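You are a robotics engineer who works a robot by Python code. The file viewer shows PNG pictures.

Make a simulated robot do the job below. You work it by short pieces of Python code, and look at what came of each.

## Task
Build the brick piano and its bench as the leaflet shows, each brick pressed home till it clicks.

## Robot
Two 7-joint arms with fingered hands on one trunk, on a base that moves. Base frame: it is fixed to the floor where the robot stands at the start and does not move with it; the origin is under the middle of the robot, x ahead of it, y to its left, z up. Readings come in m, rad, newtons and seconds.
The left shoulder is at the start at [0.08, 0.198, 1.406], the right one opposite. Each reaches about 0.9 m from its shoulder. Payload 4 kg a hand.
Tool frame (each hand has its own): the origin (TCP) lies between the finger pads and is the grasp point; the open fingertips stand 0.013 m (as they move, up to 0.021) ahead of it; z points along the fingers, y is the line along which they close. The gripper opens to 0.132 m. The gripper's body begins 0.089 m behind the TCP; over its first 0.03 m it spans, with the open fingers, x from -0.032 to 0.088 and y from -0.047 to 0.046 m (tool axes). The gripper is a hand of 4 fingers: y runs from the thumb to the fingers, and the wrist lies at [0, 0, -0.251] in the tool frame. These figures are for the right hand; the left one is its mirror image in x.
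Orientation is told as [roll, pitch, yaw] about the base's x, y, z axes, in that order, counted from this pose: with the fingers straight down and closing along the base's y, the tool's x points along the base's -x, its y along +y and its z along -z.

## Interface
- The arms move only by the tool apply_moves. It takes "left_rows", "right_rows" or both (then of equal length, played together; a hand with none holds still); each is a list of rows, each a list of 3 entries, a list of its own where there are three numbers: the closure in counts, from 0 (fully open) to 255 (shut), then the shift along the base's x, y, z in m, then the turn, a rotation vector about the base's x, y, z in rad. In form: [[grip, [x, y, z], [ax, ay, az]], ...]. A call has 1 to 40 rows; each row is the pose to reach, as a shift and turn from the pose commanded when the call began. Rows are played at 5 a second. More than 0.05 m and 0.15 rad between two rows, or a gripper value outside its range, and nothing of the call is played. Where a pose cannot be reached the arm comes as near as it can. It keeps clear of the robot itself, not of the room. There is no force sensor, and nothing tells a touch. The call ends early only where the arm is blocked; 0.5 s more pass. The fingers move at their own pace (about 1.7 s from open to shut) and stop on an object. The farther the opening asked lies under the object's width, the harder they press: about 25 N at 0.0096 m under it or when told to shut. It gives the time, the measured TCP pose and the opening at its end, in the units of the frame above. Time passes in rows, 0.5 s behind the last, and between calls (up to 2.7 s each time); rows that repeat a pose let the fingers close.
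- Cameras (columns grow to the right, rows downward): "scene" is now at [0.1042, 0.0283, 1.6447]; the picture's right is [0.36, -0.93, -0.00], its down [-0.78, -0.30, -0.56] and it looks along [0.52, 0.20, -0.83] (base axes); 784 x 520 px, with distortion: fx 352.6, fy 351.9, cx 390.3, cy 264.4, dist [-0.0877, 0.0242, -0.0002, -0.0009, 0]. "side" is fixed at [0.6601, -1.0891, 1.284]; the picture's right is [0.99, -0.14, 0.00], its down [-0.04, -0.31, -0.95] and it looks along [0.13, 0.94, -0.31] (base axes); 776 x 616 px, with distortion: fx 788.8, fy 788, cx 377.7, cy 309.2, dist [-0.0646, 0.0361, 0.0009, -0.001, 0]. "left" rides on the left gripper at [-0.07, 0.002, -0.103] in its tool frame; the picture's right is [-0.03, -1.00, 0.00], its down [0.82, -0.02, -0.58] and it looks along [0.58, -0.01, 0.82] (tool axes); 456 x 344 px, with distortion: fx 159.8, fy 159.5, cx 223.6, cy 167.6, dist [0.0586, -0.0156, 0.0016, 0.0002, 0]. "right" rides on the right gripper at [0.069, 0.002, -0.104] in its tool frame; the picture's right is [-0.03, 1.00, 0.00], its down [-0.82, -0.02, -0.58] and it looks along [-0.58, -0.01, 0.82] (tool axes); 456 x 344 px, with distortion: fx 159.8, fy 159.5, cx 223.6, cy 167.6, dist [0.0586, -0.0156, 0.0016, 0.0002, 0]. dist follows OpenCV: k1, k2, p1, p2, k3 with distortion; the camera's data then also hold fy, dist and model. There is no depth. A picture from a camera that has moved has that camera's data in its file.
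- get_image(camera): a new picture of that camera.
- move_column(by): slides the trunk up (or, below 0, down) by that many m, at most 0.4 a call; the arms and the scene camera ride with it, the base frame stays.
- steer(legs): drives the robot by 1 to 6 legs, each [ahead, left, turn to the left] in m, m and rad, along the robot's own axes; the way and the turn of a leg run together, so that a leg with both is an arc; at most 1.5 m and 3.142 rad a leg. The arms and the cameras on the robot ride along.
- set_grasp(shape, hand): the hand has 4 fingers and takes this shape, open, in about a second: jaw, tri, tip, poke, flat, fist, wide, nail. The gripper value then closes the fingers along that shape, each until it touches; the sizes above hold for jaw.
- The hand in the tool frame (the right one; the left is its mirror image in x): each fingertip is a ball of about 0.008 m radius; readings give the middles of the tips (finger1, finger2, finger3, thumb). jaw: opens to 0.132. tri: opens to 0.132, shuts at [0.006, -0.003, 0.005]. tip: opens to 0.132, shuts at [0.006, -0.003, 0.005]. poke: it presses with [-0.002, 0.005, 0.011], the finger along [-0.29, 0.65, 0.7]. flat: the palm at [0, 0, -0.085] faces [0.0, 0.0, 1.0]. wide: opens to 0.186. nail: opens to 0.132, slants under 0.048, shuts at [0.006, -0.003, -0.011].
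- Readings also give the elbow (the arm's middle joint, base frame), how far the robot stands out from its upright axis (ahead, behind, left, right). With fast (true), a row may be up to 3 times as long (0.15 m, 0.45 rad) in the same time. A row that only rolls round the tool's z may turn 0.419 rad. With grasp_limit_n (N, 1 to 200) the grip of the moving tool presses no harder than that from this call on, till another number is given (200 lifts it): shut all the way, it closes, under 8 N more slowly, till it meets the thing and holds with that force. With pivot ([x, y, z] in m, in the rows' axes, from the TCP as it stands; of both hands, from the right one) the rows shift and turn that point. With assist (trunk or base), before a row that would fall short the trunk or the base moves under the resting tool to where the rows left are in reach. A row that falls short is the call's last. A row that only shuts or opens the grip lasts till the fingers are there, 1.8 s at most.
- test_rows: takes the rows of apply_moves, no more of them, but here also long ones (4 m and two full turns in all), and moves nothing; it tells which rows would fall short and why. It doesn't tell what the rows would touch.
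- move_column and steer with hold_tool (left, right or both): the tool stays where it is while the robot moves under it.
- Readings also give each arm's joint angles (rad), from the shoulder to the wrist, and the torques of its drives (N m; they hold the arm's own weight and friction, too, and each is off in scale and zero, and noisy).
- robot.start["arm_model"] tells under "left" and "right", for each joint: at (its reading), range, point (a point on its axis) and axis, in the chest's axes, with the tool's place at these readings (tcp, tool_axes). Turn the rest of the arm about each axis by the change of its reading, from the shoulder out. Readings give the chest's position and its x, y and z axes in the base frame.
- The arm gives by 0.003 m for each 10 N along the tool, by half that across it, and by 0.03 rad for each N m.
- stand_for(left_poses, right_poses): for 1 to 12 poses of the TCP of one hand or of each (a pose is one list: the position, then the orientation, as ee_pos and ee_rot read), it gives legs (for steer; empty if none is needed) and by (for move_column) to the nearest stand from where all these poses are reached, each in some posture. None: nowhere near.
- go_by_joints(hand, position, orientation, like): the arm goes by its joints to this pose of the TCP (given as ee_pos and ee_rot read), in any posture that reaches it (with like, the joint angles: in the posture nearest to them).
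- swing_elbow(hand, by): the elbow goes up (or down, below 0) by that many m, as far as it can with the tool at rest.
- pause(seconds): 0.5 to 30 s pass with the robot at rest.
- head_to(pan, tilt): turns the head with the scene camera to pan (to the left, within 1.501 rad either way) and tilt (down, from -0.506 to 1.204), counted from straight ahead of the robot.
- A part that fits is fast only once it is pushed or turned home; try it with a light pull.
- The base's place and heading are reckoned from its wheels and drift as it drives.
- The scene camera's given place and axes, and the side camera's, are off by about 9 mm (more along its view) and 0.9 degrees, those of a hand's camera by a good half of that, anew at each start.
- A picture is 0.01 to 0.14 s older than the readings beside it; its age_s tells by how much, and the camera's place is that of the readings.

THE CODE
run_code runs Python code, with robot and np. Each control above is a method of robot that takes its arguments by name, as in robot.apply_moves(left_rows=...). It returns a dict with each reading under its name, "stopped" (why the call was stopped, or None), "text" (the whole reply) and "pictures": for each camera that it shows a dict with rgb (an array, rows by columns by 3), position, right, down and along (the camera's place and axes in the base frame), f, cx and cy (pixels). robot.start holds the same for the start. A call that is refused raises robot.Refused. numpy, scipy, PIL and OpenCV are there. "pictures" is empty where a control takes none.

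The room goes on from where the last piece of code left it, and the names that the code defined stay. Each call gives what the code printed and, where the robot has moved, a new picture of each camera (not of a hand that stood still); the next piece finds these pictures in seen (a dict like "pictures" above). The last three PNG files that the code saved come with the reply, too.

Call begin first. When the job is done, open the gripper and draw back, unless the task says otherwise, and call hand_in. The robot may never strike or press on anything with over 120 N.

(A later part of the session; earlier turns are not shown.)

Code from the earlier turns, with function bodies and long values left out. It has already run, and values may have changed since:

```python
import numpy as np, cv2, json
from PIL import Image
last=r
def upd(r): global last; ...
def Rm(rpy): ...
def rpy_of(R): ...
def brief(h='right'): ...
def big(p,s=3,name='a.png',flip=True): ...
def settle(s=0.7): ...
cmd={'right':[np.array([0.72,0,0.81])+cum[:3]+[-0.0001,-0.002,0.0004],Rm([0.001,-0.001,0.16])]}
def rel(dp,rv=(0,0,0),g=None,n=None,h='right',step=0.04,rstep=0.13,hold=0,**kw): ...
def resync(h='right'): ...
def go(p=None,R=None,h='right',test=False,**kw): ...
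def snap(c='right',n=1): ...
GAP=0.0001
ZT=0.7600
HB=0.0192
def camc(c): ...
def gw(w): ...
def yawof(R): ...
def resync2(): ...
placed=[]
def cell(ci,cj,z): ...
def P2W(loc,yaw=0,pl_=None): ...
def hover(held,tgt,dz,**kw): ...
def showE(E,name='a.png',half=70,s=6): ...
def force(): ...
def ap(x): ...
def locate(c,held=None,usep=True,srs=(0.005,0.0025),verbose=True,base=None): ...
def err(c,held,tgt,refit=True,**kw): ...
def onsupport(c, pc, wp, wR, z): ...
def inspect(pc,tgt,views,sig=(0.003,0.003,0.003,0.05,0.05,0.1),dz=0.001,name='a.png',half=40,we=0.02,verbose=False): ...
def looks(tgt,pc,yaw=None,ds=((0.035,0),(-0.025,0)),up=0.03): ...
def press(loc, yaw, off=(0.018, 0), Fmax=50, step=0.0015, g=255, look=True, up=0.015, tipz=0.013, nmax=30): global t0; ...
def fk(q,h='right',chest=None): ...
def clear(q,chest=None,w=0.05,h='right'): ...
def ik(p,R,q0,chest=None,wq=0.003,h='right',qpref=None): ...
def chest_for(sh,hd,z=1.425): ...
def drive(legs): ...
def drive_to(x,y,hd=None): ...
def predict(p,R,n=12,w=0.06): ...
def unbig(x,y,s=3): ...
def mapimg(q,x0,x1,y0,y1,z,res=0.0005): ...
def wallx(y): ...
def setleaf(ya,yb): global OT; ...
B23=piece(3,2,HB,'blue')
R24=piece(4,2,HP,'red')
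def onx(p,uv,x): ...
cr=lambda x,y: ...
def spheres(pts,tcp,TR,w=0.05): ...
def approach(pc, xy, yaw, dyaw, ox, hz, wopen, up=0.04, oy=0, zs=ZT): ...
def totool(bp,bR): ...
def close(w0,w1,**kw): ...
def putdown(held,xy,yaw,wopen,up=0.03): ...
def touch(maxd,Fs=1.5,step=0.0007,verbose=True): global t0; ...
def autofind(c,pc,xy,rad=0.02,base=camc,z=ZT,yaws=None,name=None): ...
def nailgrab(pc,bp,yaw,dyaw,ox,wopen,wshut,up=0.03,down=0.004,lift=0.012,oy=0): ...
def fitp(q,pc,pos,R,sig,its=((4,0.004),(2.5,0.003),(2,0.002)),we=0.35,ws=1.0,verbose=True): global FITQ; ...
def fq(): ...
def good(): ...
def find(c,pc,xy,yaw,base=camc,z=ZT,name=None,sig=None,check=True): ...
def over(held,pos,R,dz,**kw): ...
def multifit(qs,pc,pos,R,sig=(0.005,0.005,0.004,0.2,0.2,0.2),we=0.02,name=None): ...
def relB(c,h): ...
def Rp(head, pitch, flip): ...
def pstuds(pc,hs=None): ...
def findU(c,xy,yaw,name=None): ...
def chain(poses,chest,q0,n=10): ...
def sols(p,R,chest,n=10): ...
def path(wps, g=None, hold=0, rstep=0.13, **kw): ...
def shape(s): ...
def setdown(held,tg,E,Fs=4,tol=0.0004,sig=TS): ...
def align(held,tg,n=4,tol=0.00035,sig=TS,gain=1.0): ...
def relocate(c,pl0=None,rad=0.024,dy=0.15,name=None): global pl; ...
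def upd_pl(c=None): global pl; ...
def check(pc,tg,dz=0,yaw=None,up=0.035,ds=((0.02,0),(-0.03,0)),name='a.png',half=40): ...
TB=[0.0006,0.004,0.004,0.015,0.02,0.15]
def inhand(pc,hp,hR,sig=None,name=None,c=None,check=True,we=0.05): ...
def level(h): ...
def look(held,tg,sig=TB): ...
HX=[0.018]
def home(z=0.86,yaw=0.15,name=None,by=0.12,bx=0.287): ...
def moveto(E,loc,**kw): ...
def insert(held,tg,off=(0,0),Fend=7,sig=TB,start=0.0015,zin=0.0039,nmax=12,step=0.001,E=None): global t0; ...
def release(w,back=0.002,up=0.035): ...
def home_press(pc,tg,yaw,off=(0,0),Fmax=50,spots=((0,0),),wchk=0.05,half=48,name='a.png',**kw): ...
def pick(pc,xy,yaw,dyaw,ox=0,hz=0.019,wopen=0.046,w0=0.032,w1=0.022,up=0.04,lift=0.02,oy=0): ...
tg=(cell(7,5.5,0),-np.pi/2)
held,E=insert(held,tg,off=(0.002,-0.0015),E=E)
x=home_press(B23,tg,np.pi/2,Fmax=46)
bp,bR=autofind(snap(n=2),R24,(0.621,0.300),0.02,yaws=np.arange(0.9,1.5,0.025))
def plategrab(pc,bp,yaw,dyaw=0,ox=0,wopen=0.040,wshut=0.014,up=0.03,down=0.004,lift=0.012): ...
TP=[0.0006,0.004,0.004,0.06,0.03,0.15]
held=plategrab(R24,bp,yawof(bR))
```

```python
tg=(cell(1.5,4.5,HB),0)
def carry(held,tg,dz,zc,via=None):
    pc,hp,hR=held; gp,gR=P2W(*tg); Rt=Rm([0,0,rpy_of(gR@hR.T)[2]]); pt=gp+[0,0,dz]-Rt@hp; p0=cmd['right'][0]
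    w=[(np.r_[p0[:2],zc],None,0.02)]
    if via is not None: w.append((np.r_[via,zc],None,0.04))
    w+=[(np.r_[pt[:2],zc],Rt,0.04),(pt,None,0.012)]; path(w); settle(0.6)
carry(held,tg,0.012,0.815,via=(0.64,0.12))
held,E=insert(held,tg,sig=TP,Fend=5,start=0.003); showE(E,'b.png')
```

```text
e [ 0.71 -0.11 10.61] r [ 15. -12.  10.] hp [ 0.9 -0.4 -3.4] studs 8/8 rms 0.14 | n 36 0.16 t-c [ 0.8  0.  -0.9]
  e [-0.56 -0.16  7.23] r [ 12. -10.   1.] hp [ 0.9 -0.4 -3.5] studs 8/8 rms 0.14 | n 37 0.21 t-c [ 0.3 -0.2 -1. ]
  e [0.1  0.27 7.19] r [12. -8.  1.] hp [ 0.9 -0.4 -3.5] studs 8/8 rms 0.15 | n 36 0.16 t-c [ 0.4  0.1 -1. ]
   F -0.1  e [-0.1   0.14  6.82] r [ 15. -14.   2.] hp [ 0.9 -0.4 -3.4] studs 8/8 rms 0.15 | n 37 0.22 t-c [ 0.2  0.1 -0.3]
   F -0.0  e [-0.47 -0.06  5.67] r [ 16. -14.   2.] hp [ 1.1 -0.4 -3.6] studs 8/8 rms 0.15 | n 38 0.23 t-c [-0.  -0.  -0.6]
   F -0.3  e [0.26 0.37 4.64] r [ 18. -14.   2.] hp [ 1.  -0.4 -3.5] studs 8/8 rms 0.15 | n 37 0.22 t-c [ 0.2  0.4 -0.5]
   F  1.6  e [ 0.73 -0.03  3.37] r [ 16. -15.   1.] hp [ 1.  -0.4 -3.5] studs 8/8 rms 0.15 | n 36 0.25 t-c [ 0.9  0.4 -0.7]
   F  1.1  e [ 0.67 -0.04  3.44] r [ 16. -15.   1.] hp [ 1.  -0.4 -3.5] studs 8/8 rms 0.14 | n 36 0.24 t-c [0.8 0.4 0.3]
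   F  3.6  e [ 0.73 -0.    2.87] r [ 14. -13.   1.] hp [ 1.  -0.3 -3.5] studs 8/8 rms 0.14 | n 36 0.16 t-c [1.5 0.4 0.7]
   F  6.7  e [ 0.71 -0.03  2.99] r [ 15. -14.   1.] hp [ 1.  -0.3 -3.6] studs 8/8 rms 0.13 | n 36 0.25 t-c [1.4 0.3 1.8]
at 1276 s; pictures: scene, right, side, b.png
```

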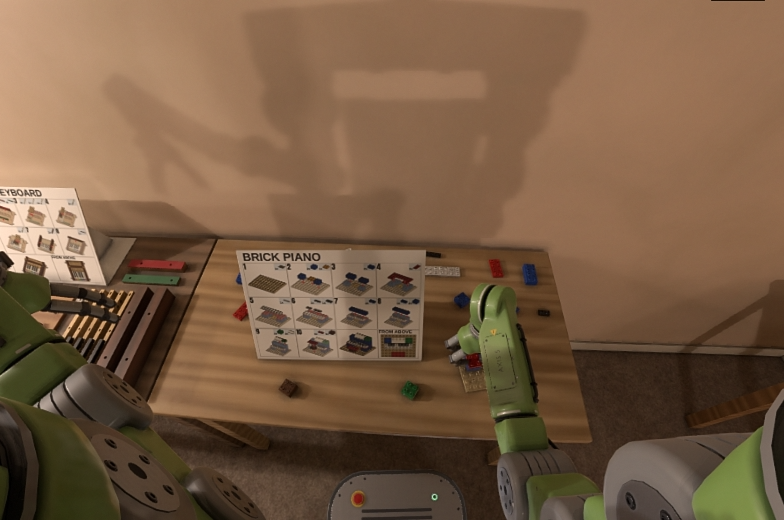

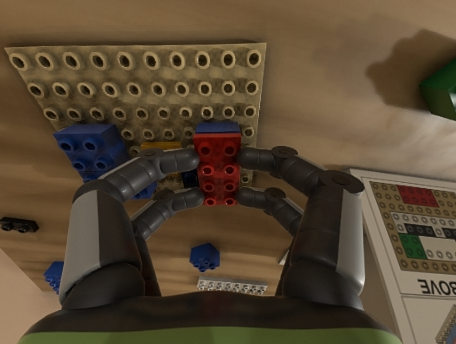

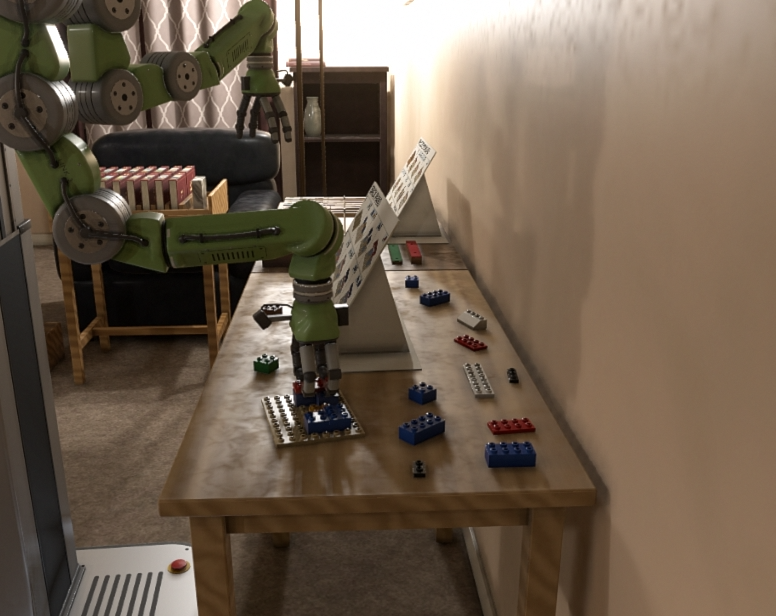

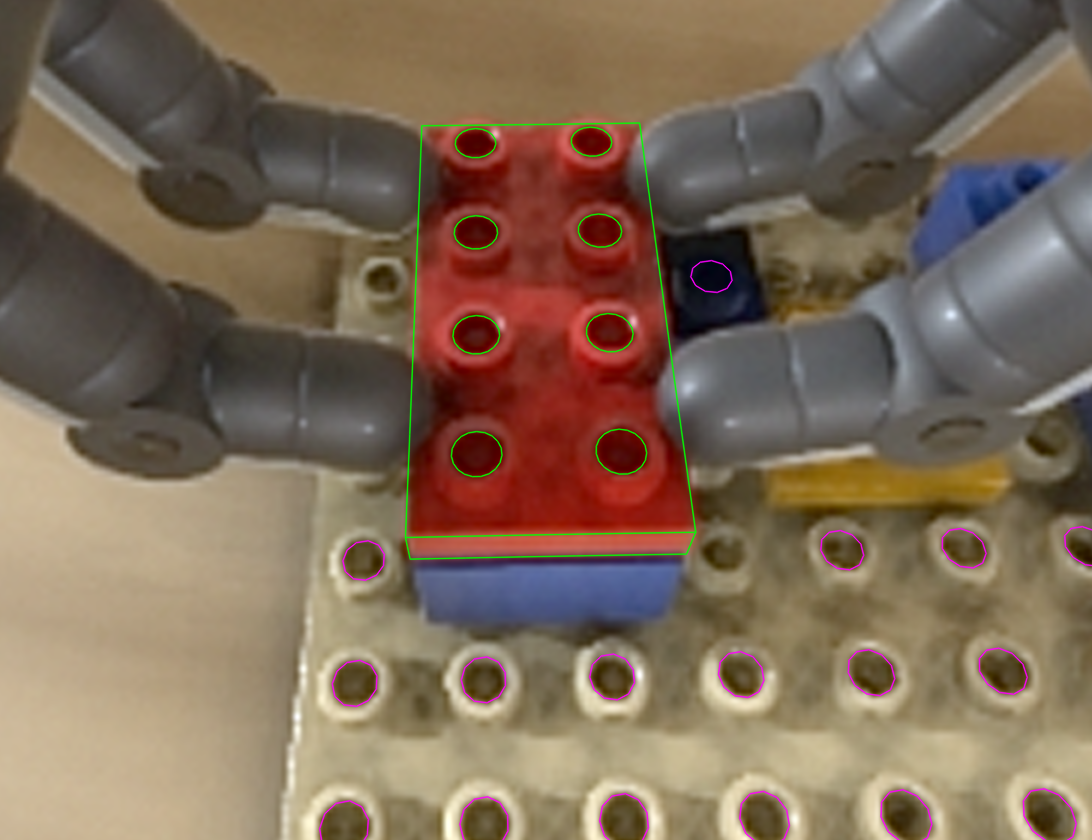

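```python
release(0.040,back=0.002); upd_pl()
x=check(R24,tg,0.0035,half=52,name='b.png',up=0.02)
```

```text
plate shift [-1.9  0.3  0.7] -4.6 48 0.31
INSPECT mm [0.08 0.07 3.78] top [0.03 0.03] mrad [ 4.2 -4.2 -2.3] [(135, 8), (92, 8)] 0.039 loc [(43, 0.15), (30, 0.12)]
at 1283 s; pictures: scene, right, side, b.png
```

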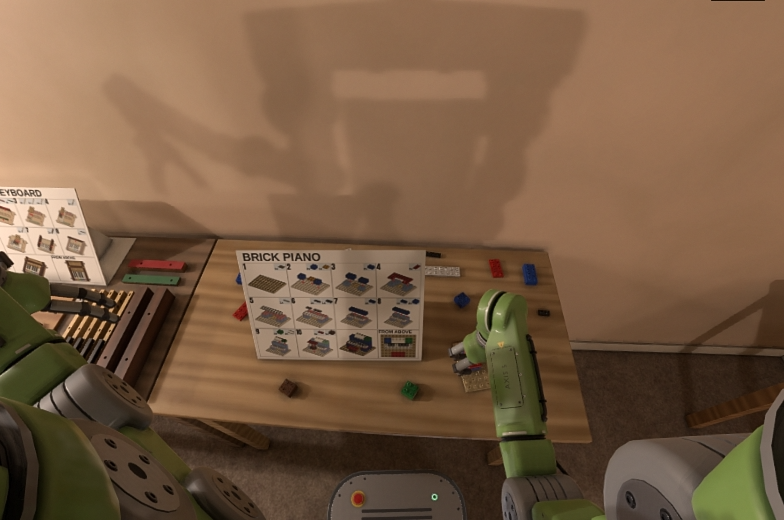

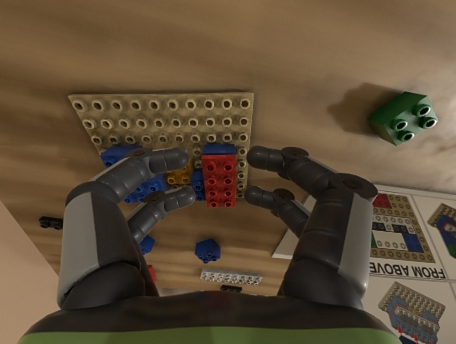

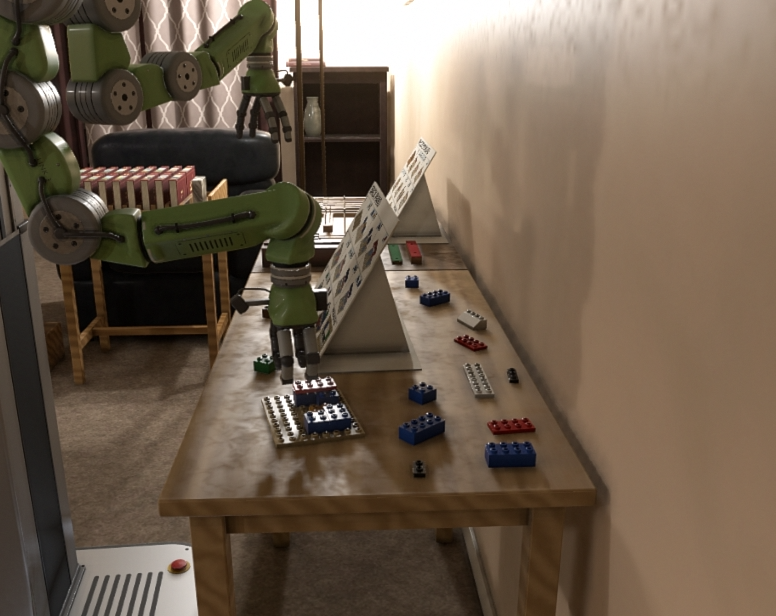

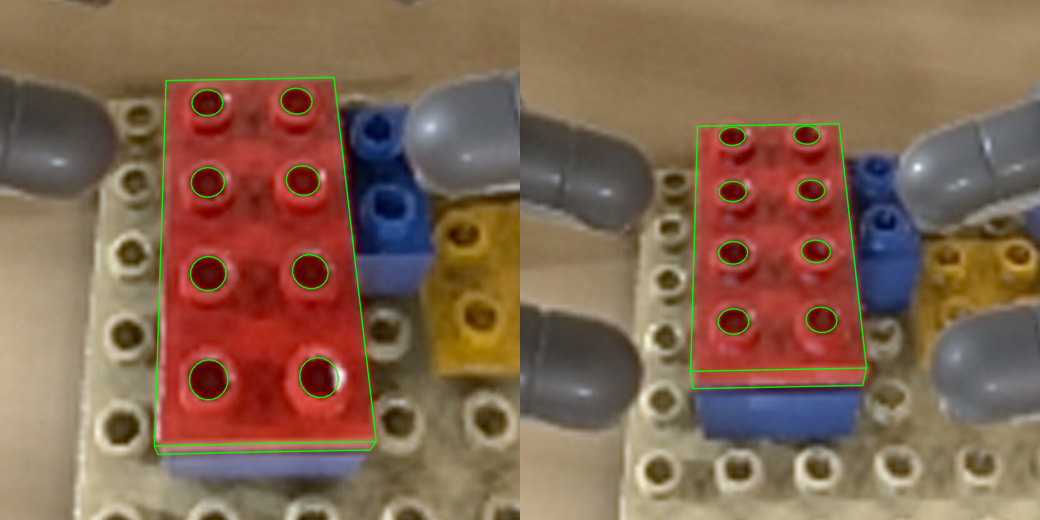

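```python
def upd_with(pc,tg,dz=0.004):
    placed.append((dict(pc,col='black'),tg[0]+[0,0,dz],tg[1]))
    try: upd_pl()
    finally: placed.pop()
rel([0,0,0.025]); shape('jaw'); settle(0.5); upd_with(R24,tg)
x=home_press(R24,tg,0,Fmax=52,half=52)
```

```text
plate shift [ 0.5 -0.7  0.4] -0.1 54 0.13
 press offset [0.8 1.7 3.5] 40
(2.5, 5.1, 3.06, 5.1) (5.0, 10.1, 2.79, 5.3) (7.5, 16.3, 2.36, 5.3) (10.0, 14.5, -0.14, 5.3) (12.5, 21.0, -0.16, 5.3) (15.0, 27.3, -0.45, 5.4) (17.5, 32.2, -0.52, 4.8) (20.0, 39.3, -0.73, 4.8) (22.5, 44.4, -0.87, 4.8) (25.0, 48.5, -1.03, 4.8) (27.5, 55.2, -1.34, 4.9)
  plate shift [-1.3  1.4  1.4] 10.5 56 0.16
INSPECT mm [0.16 0.02 0.3 ] top [0.15 0.03] mrad [-1.  -1.2 -1.3] [(125, 8), (87, 8)] 0.032 loc [(51, 0.16), (37, 0.12)]
at 1308 s; pictures: scene, right, side, a.png
```

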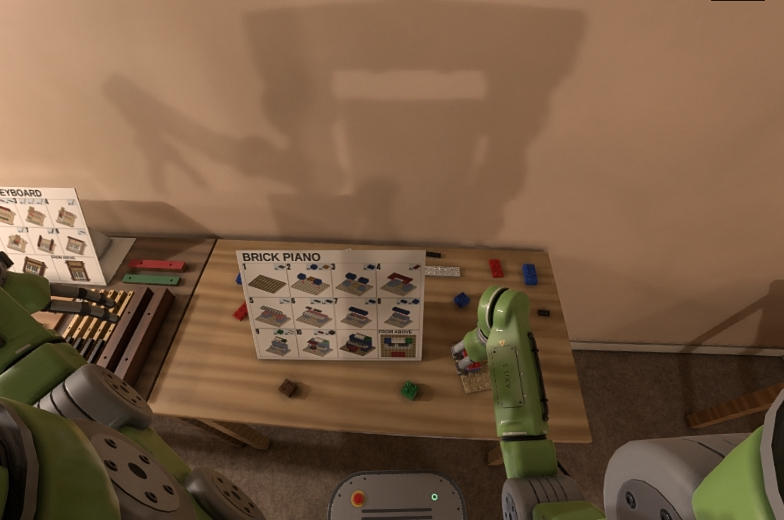

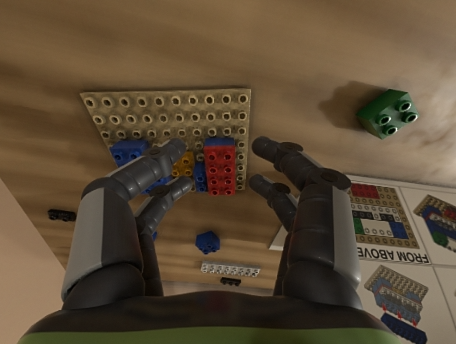

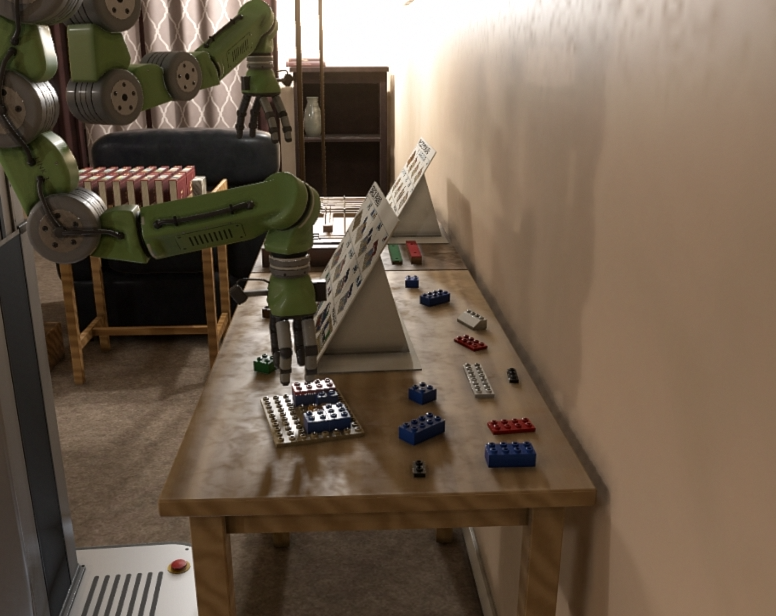

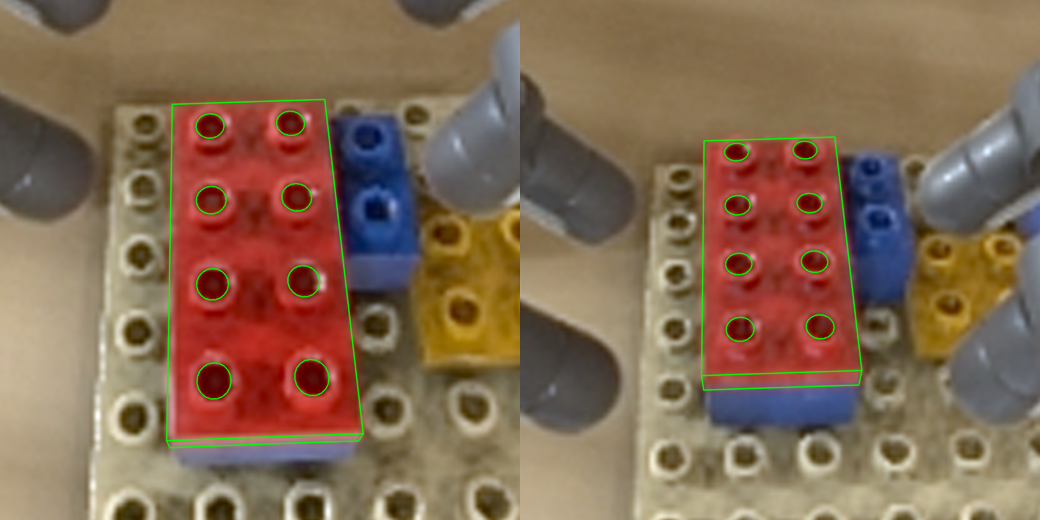

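```python
rel([0,0,0.05]); shape('nail')
go([0.70,0.0,0.92],[0,0,0.0],g=gw(0.04)); drive_to(0.287,0.115,0); drive_to(0.385,0.115,0)
def column(z):
    upd(robot.move_column(by=float(z-last['chest position'][2]))); settle(); resync(); resync('left'); print('chest',last['chest position'])
column(1.34); brief()
predict([0.995,-0.083,0.76],[0,0,0.0])
go([0.96,-0.06,0.87],[0,0,0]); resync2(); c=snap(n=2)
Image.fromarray(mapimg(camc(c),0.78,1.1,-0.26,0.2,ZT+0.006,0.0004)).save('a.png'); brief()
```

```text
base [0.284, 0.1135, 0.004] R [0.702, -0.123, 0.9199] L [0.6402, 0.6758, 1.1077]
base [0.389, 0.118, 0.002] R [0.8055, -0.1215, 0.9176] L [0.7428, 0.6772, 1.1058]
chest [0.3919, 0.1181, 1.3427]
right [0.8063, -0.1206, 0.8767] [0.003, 0.0, 0.006] w 0.0397 q [0.131, -0.311, 0.681, 1.611, 2.07, 2.611, 0.367] base [0.389, 0.118, 0.002] t 1317.6
  predict: ik err 0.0 leaflet 0.192 (end 0.192 ) wall 0.032 q [0.01 0.62 0.03 0.77 2.63 1.7  1.05]
resync [-0.5 -1.4 -1.1] [-1.  0. -5.]
right [0.9603, -0.0618, 0.8691] [-0.001, 0.0, -0.005] w 0.0397 q [-0.033, 0.314, 0.354, 1.176, 2.276, 2.335, 0.745] base [0.389, 0.118, 0.002] t 1320.3
at 1320 s; pictures: scene, right, left, side, a.png
```

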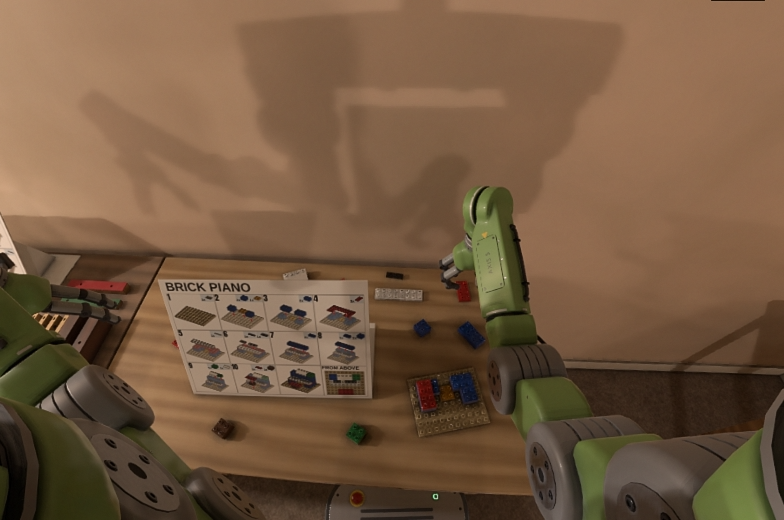

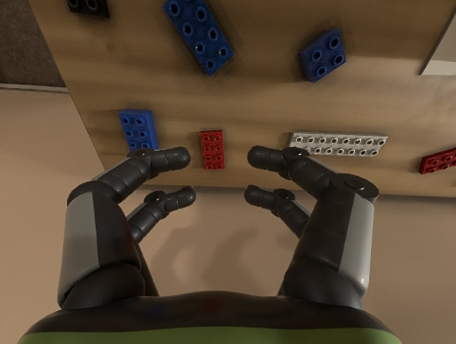

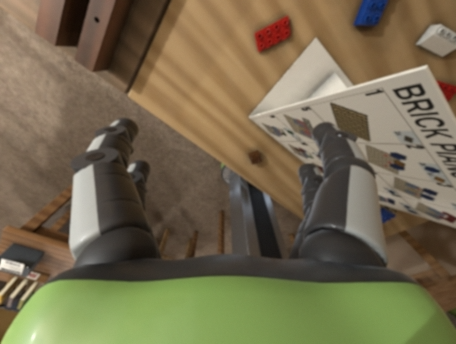

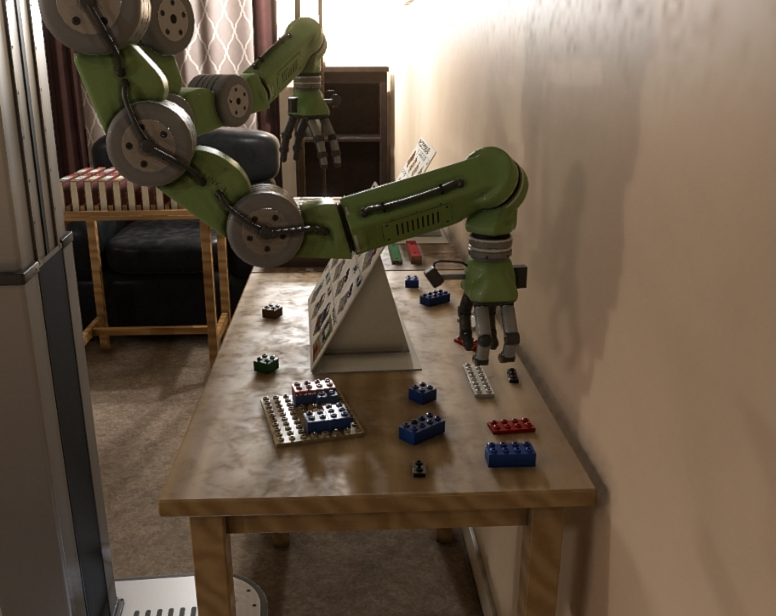

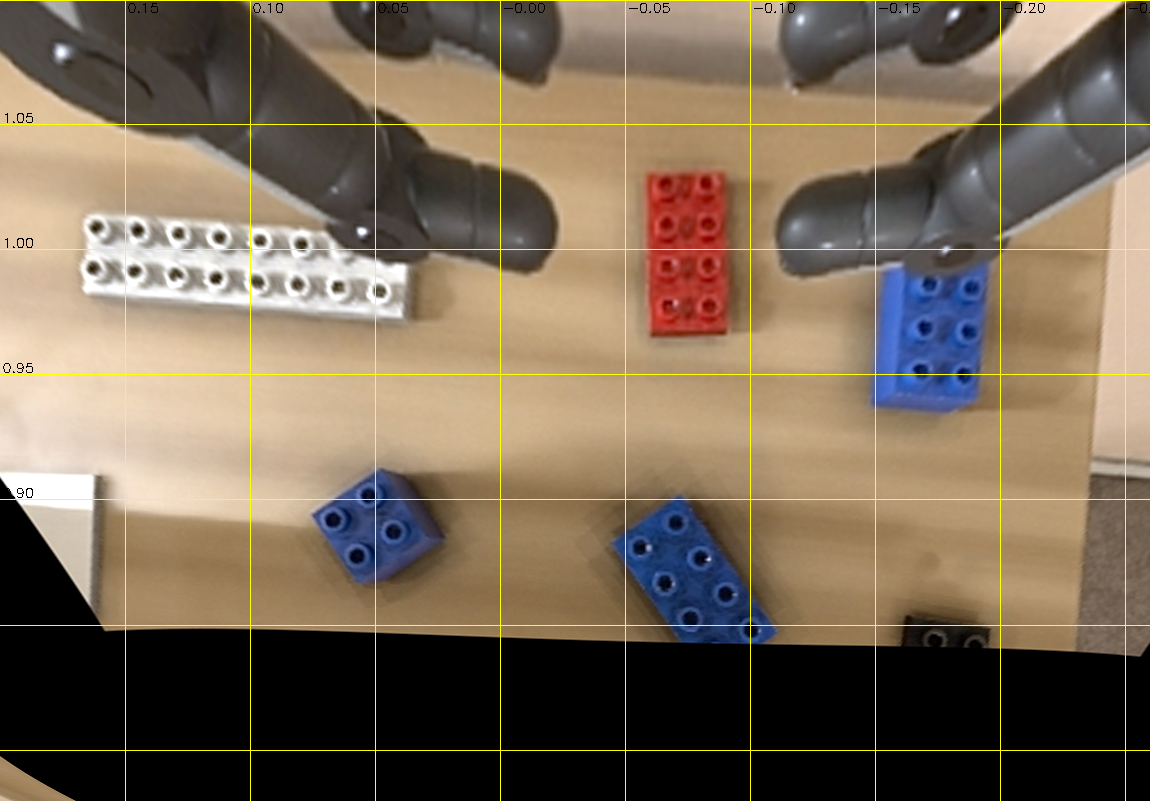

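```python
bp,bR=autofind(c,R24,(0.997,-0.075),0.015,yaws=np.arange(-0.2,0.2,0.025))
print(go([0.75,0.0,0.85],[0,0,0.15],test=True)[:200])
go([0.75,0.0,0.85],[0,0,0.15]); resync2(); relocate(snap(n=2)); brief()
go([0.99,-0.075,0.83],[0,0,0.02])
held=plategrab(R24,bp,yawof(bR))
tg=(cell(7.5,4.5,HB),0)
carry(held,tg,0.012,0.815)
held,E=insert(held,tg,sig=TP,Fend=5,start=0.003); showE(E,'b.png')
```

```text
auto score 0.24
  found [ 0.9998 -0.0744  0.76  ] 0.0205 studs 8/8 rms 0.10
every row is in reach
right fingertips at the last pose, as now bent (base frame): [[0.728, 0.025, 0.862], [0.763, 0.031, 0.862], [0.772, -0.024, 0.862], [0.736, -0.03, 0.862]]
resync [-0.5  0.5  0.8] [-1.5 -3.3  7. ]
  relocate score 0.373 [ 0.7079 -0.001   0.7708  0.1592]
  plate shift [ 0.1  0.2 -0.1] -5.1 62 0.16
right [0.7495, -0.0002, 0.8505] [-0.002, -0.003, 0.157] w 0.0397 q [-0.274, -0.403, 0.532, 1.808, 2.152, 2.506, 0.702] base [0.389, 0.118, 0.002] t 1322.7
resync [ 1.   0.2 -0. ] [-1.   2.  -4.5]
  found [ 0.9998 -0.0738  0.76  ] 0.0257 studs 8/8 rms 0.11
  found [ 1.0012 -0.0744  0.76  ] 0.0249 studs 8/8 rms 0.25
  touch [-0.5, -1.6, 0.5, -0.5, 0.6, 0.9, 4.4] z 0.755
  down force 10.9
  inhand [ 2.75  0.24 -3.79] [-0. -0. -2.] w 0.0396 studs 8/8 rms 0.12 t 1336.1
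  inhand [ 2.89 -0.48 -4.19] [  0.8 -19.7  -7.1] w 0.0273 studs 8/8 rms 0.15 t 1339.4
  e [-1.61  0.96 12.29] r [ 13. -12.   3.] hp [ 3.  -0.4 -3.5] studs 8/8 rms 0.12 | n 35 0.14 t-c [-1.6  0.7  1. ]
  e [-0.34 -0.51  7.1 ] r [  9. -14.   2.] hp [ 3.  -0.5 -3.5] studs 8/8 rms 0.13 | n 36 0.14 t-c [-1.8  0.2  0.9]
  e [-0.12  0.26  6.66] r [ 10. -14.   2.] hp [ 3.  -0.5 -3.5] studs 8/8 rms 0.13 | n 36 0.15 t-c [-2.   0.4  0.4]
   F  0.6  e [ 0.46 -0.23  5.97] r [  9. -14.   2.] hp [ 3.  -0.5 -3.4] studs 8/8 rms 0.13 | n 36 0.15 t-c [-1.5  0.2  0.7]
   F  0.4  e [ 0.15 -0.3   4.47] r [ 11. -10.  -2.] hp [ 3.2 -0.4 -3.4] studs 8/8 rms 0.12 | n 37 0.16 t-c [-1.3 -0.1  0.2]
   F  1.3  e [0.01 0.28 3.98] r [  9. -13.  -1.] hp [ 3.1 -0.4 -3.4] studs 8/8 rms 0.13 | n 37 0.17 t-c [-1.4  0.2  0.7]
   F  4.1  e [ 0.46 -0.04  3.45] r [  8. -12.   1.] hp [ 3.2 -0.3 -3.5] studs 8/8 rms 0.12 | n 37 0.17 t-c [-0.9  0.2  1.1]
   F  5.5  e [ 0.41 -0.02  3.38] r [  9. -11.   1.] hp [ 3.2 -0.3 -3.6] studs 8/8 rms 0.10 | n 37 0.16 t-c [-0.9  0.1  2. ]
at 1350 s; pictures: scene, right, side, a.png, b.png
```

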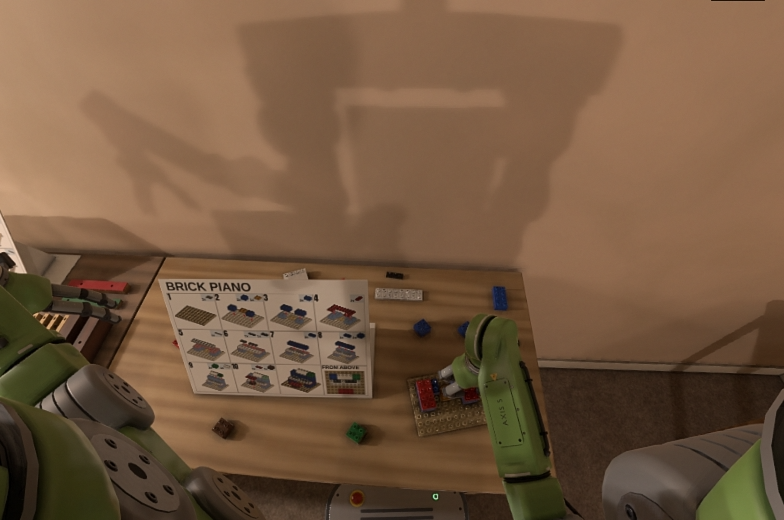

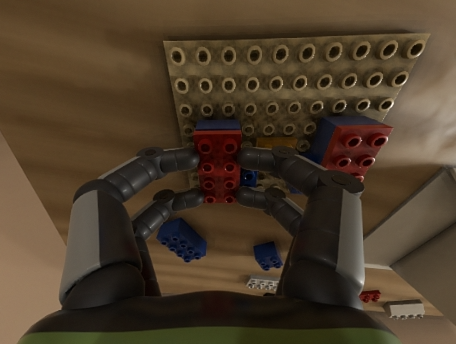

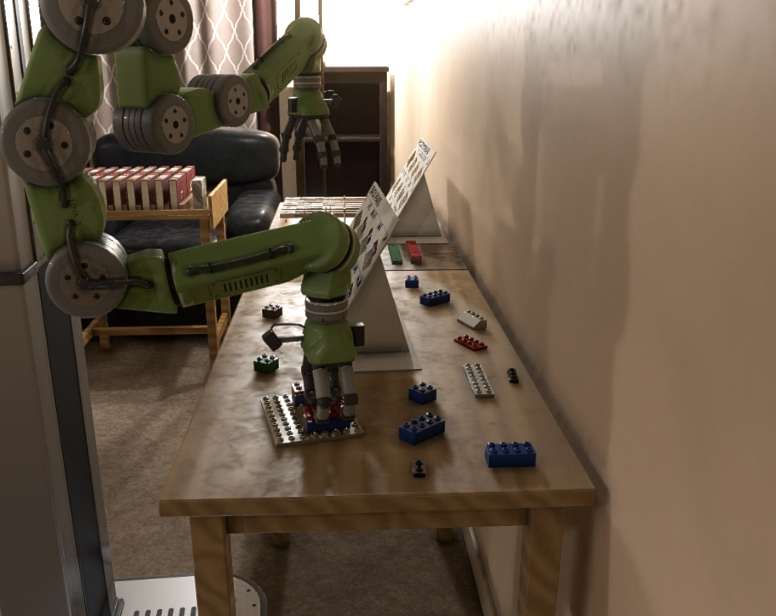

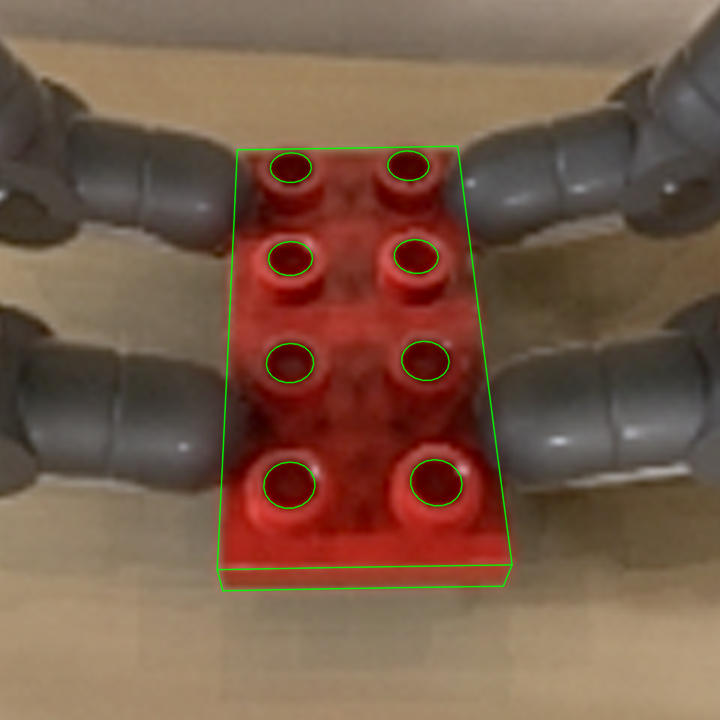

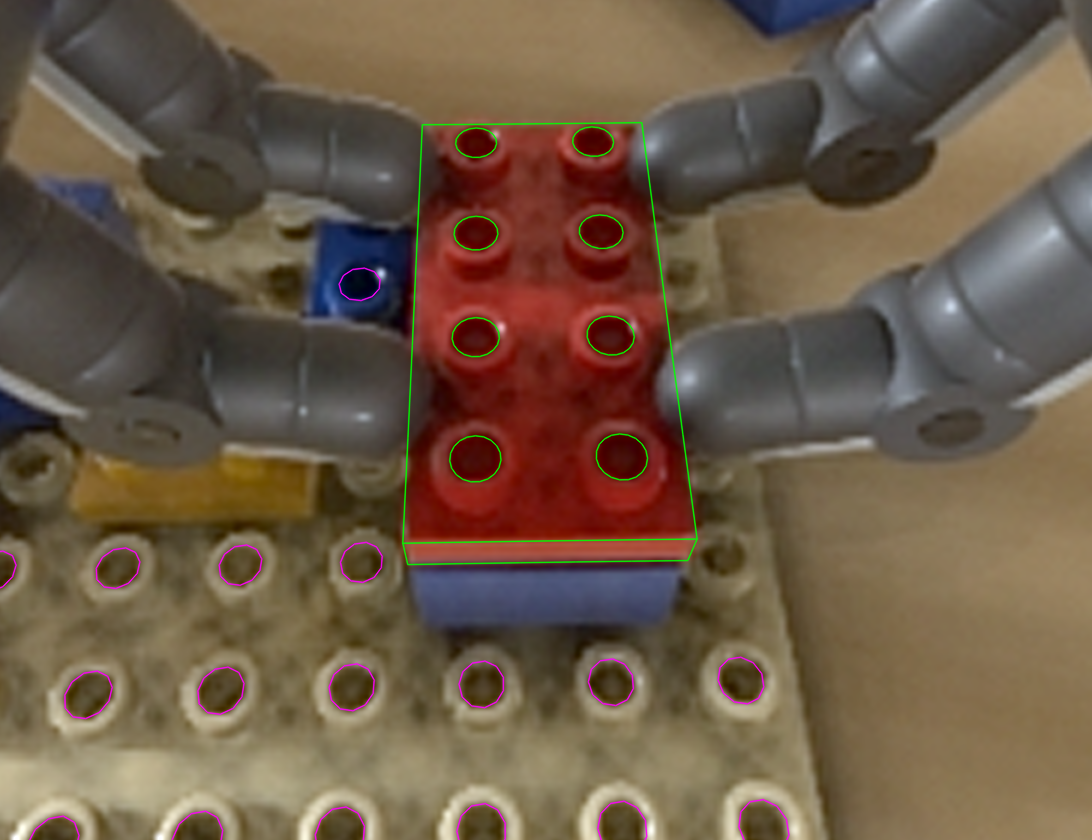

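```python
release(0.040,back=0.002); upd_with(R24,tg)
x=check(R24,tg,0.0035,half=52,name='b.png',up=0.02)
assert np.abs(x[:2]).max()<0.0007 and x[2]<0.0041
rel([0,0,0.025]); shape('jaw'); settle(0.5); upd_with(R24,tg)
x=home_press(R24,tg,0,Fmax=48,half=52)
```

```text
plate shift [ 1.1 -0.2 -0.5] -3.3 41 0.15
INSPECT mm [0.08 0.16 3.91] top [0.02 0.14] mrad [ 2.4 -5.1  2.4] [(134, 8), (92, 8)] 0.041 loc [(44, 0.17), (32, 0.11)]
  plate shift [-0.6 -0.8 -0.9] -1.0 54 0.16
 press offset [-1.2  1.3  4.4] 38
(2.5, 3.4, 2.82, 4.2) (5.0, 7.6, 1.62, 4.2) (7.5, 11.3, 0.99, 3.8) (10.0, 18.5, 0.84, 3.8) (12.5, 23.9, -0.52, 3.8) (15.0, 29.7, -0.86, 3.3) (17.5, 35.8, -1.02, 3.3) (20.0, 41.1, -1.19, 3.3) (22.5, 46.7, -1.28, 3.3) (25.0, 55.0, -1.52, 3.3)
  plate shift [1.6 1.1 0.3] -1.9 56 0.16
INSPECT mm [0.26 0.25 0.01] top [0.22 0.23] mrad [ 1.2 -3.3 -0.2] [(127, 8), (87, 8)] 0.032 loc [(52, 0.17), (37, 0.13)]
at 1381 s; pictures: scene, right, side, b.png, a.png
```

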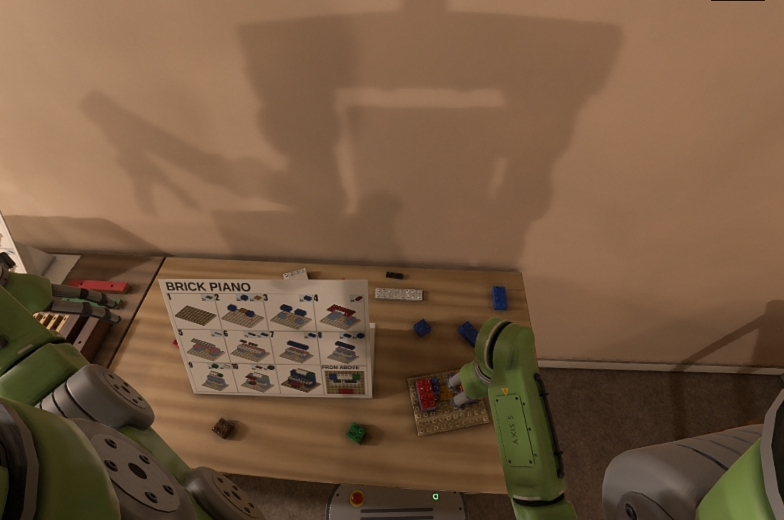

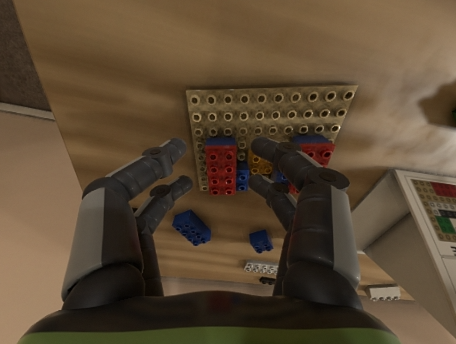

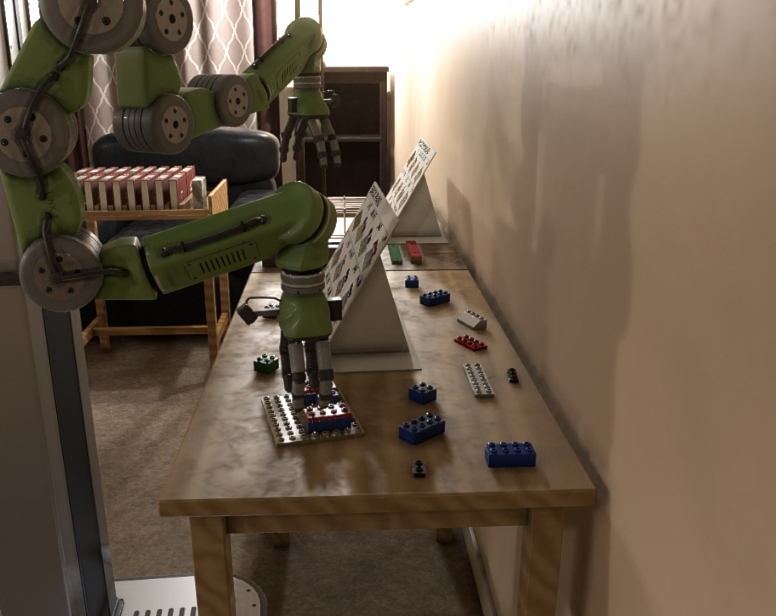

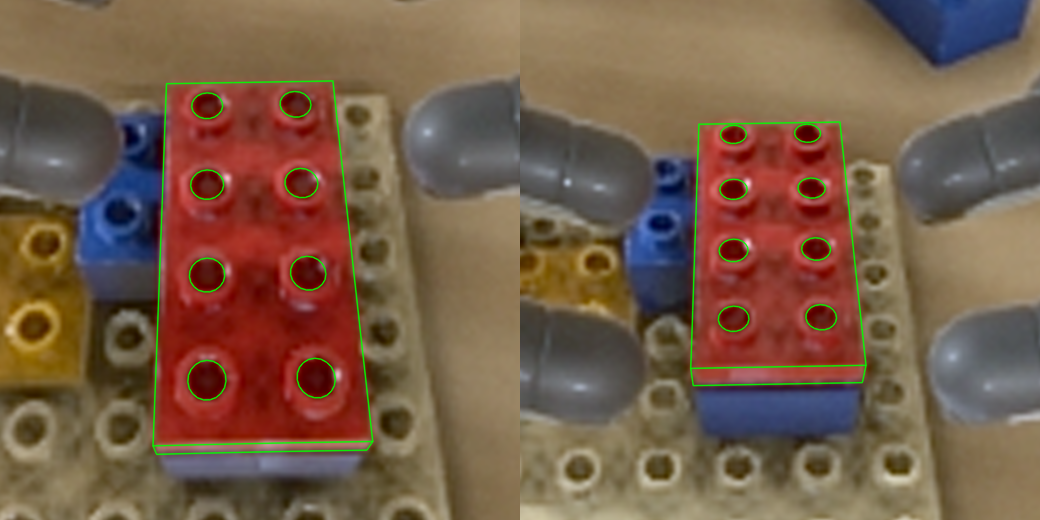

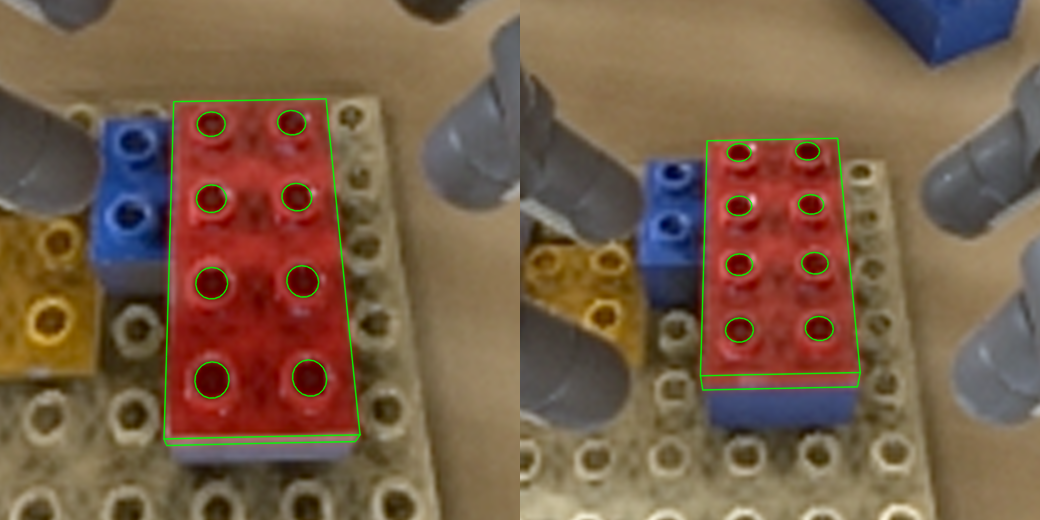

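```python
rel([0,0,0.05]); shape('nail')
go([0.76,0.0,0.88],[0,0,0.0],g=gw(0.04)); drive_to(0.29,0.115,0); drive_to(0.29,0.84,0)
brief(); print(last['chest position'])
go([0.70,0.73,0.88],[0,0,-0.65]); predict([0.82,0.72,0.88],[0,0,-0.65]); go([0.80,0.73,0.88]); resync2(); c=snap(n=2); big(c,3,'b.png')
bp,bR=autofind(c,R24,(0.872,0.654),0.02,yaws=np.arange(-0.9,-0.4,0.025))
Image.fromarray(mapimg(camc(c),0.70,1.1,0.48,0.85,ZT+0.003,0.0004)).save('a.png')
```

```text
base [0.2866, 0.1183, 0.008] R [0.6611, -0.003, 0.8779] L [0.6437, 0.6737, 1.0636]
base [0.2969, 0.8263, -0.007] R [0.6691, 0.7068, 0.8777] L [0.6593, 1.384, 1.0645]
right [0.6691, 0.7068, 0.8777] [0.004, -0.001, -0.013] w 0.0381 q [-0.26, -0.403, 0.635, 1.778, 2.016, 2.677, 0.705] base [0.2969, 0.8263, -0.007] t 1392.3
[0.3003, 0.8307, 1.3437]
  predict: ik err 0.0 leaflet 0.063 (end 0.063 ) wall 0.283 q [-0.21  0.2   0.34  1.38  2.17  2.49  1.44]
resync [-1.6 -0.3  0.8] [-0.2  1.4  4. ]
  auto score 0.17
  found [0.8728 0.6556 0.76  ] -0.5619 studs 8/8 rms 0.14
at 1396 s; pictures: scene, right, left, side, b.png, a.png
```

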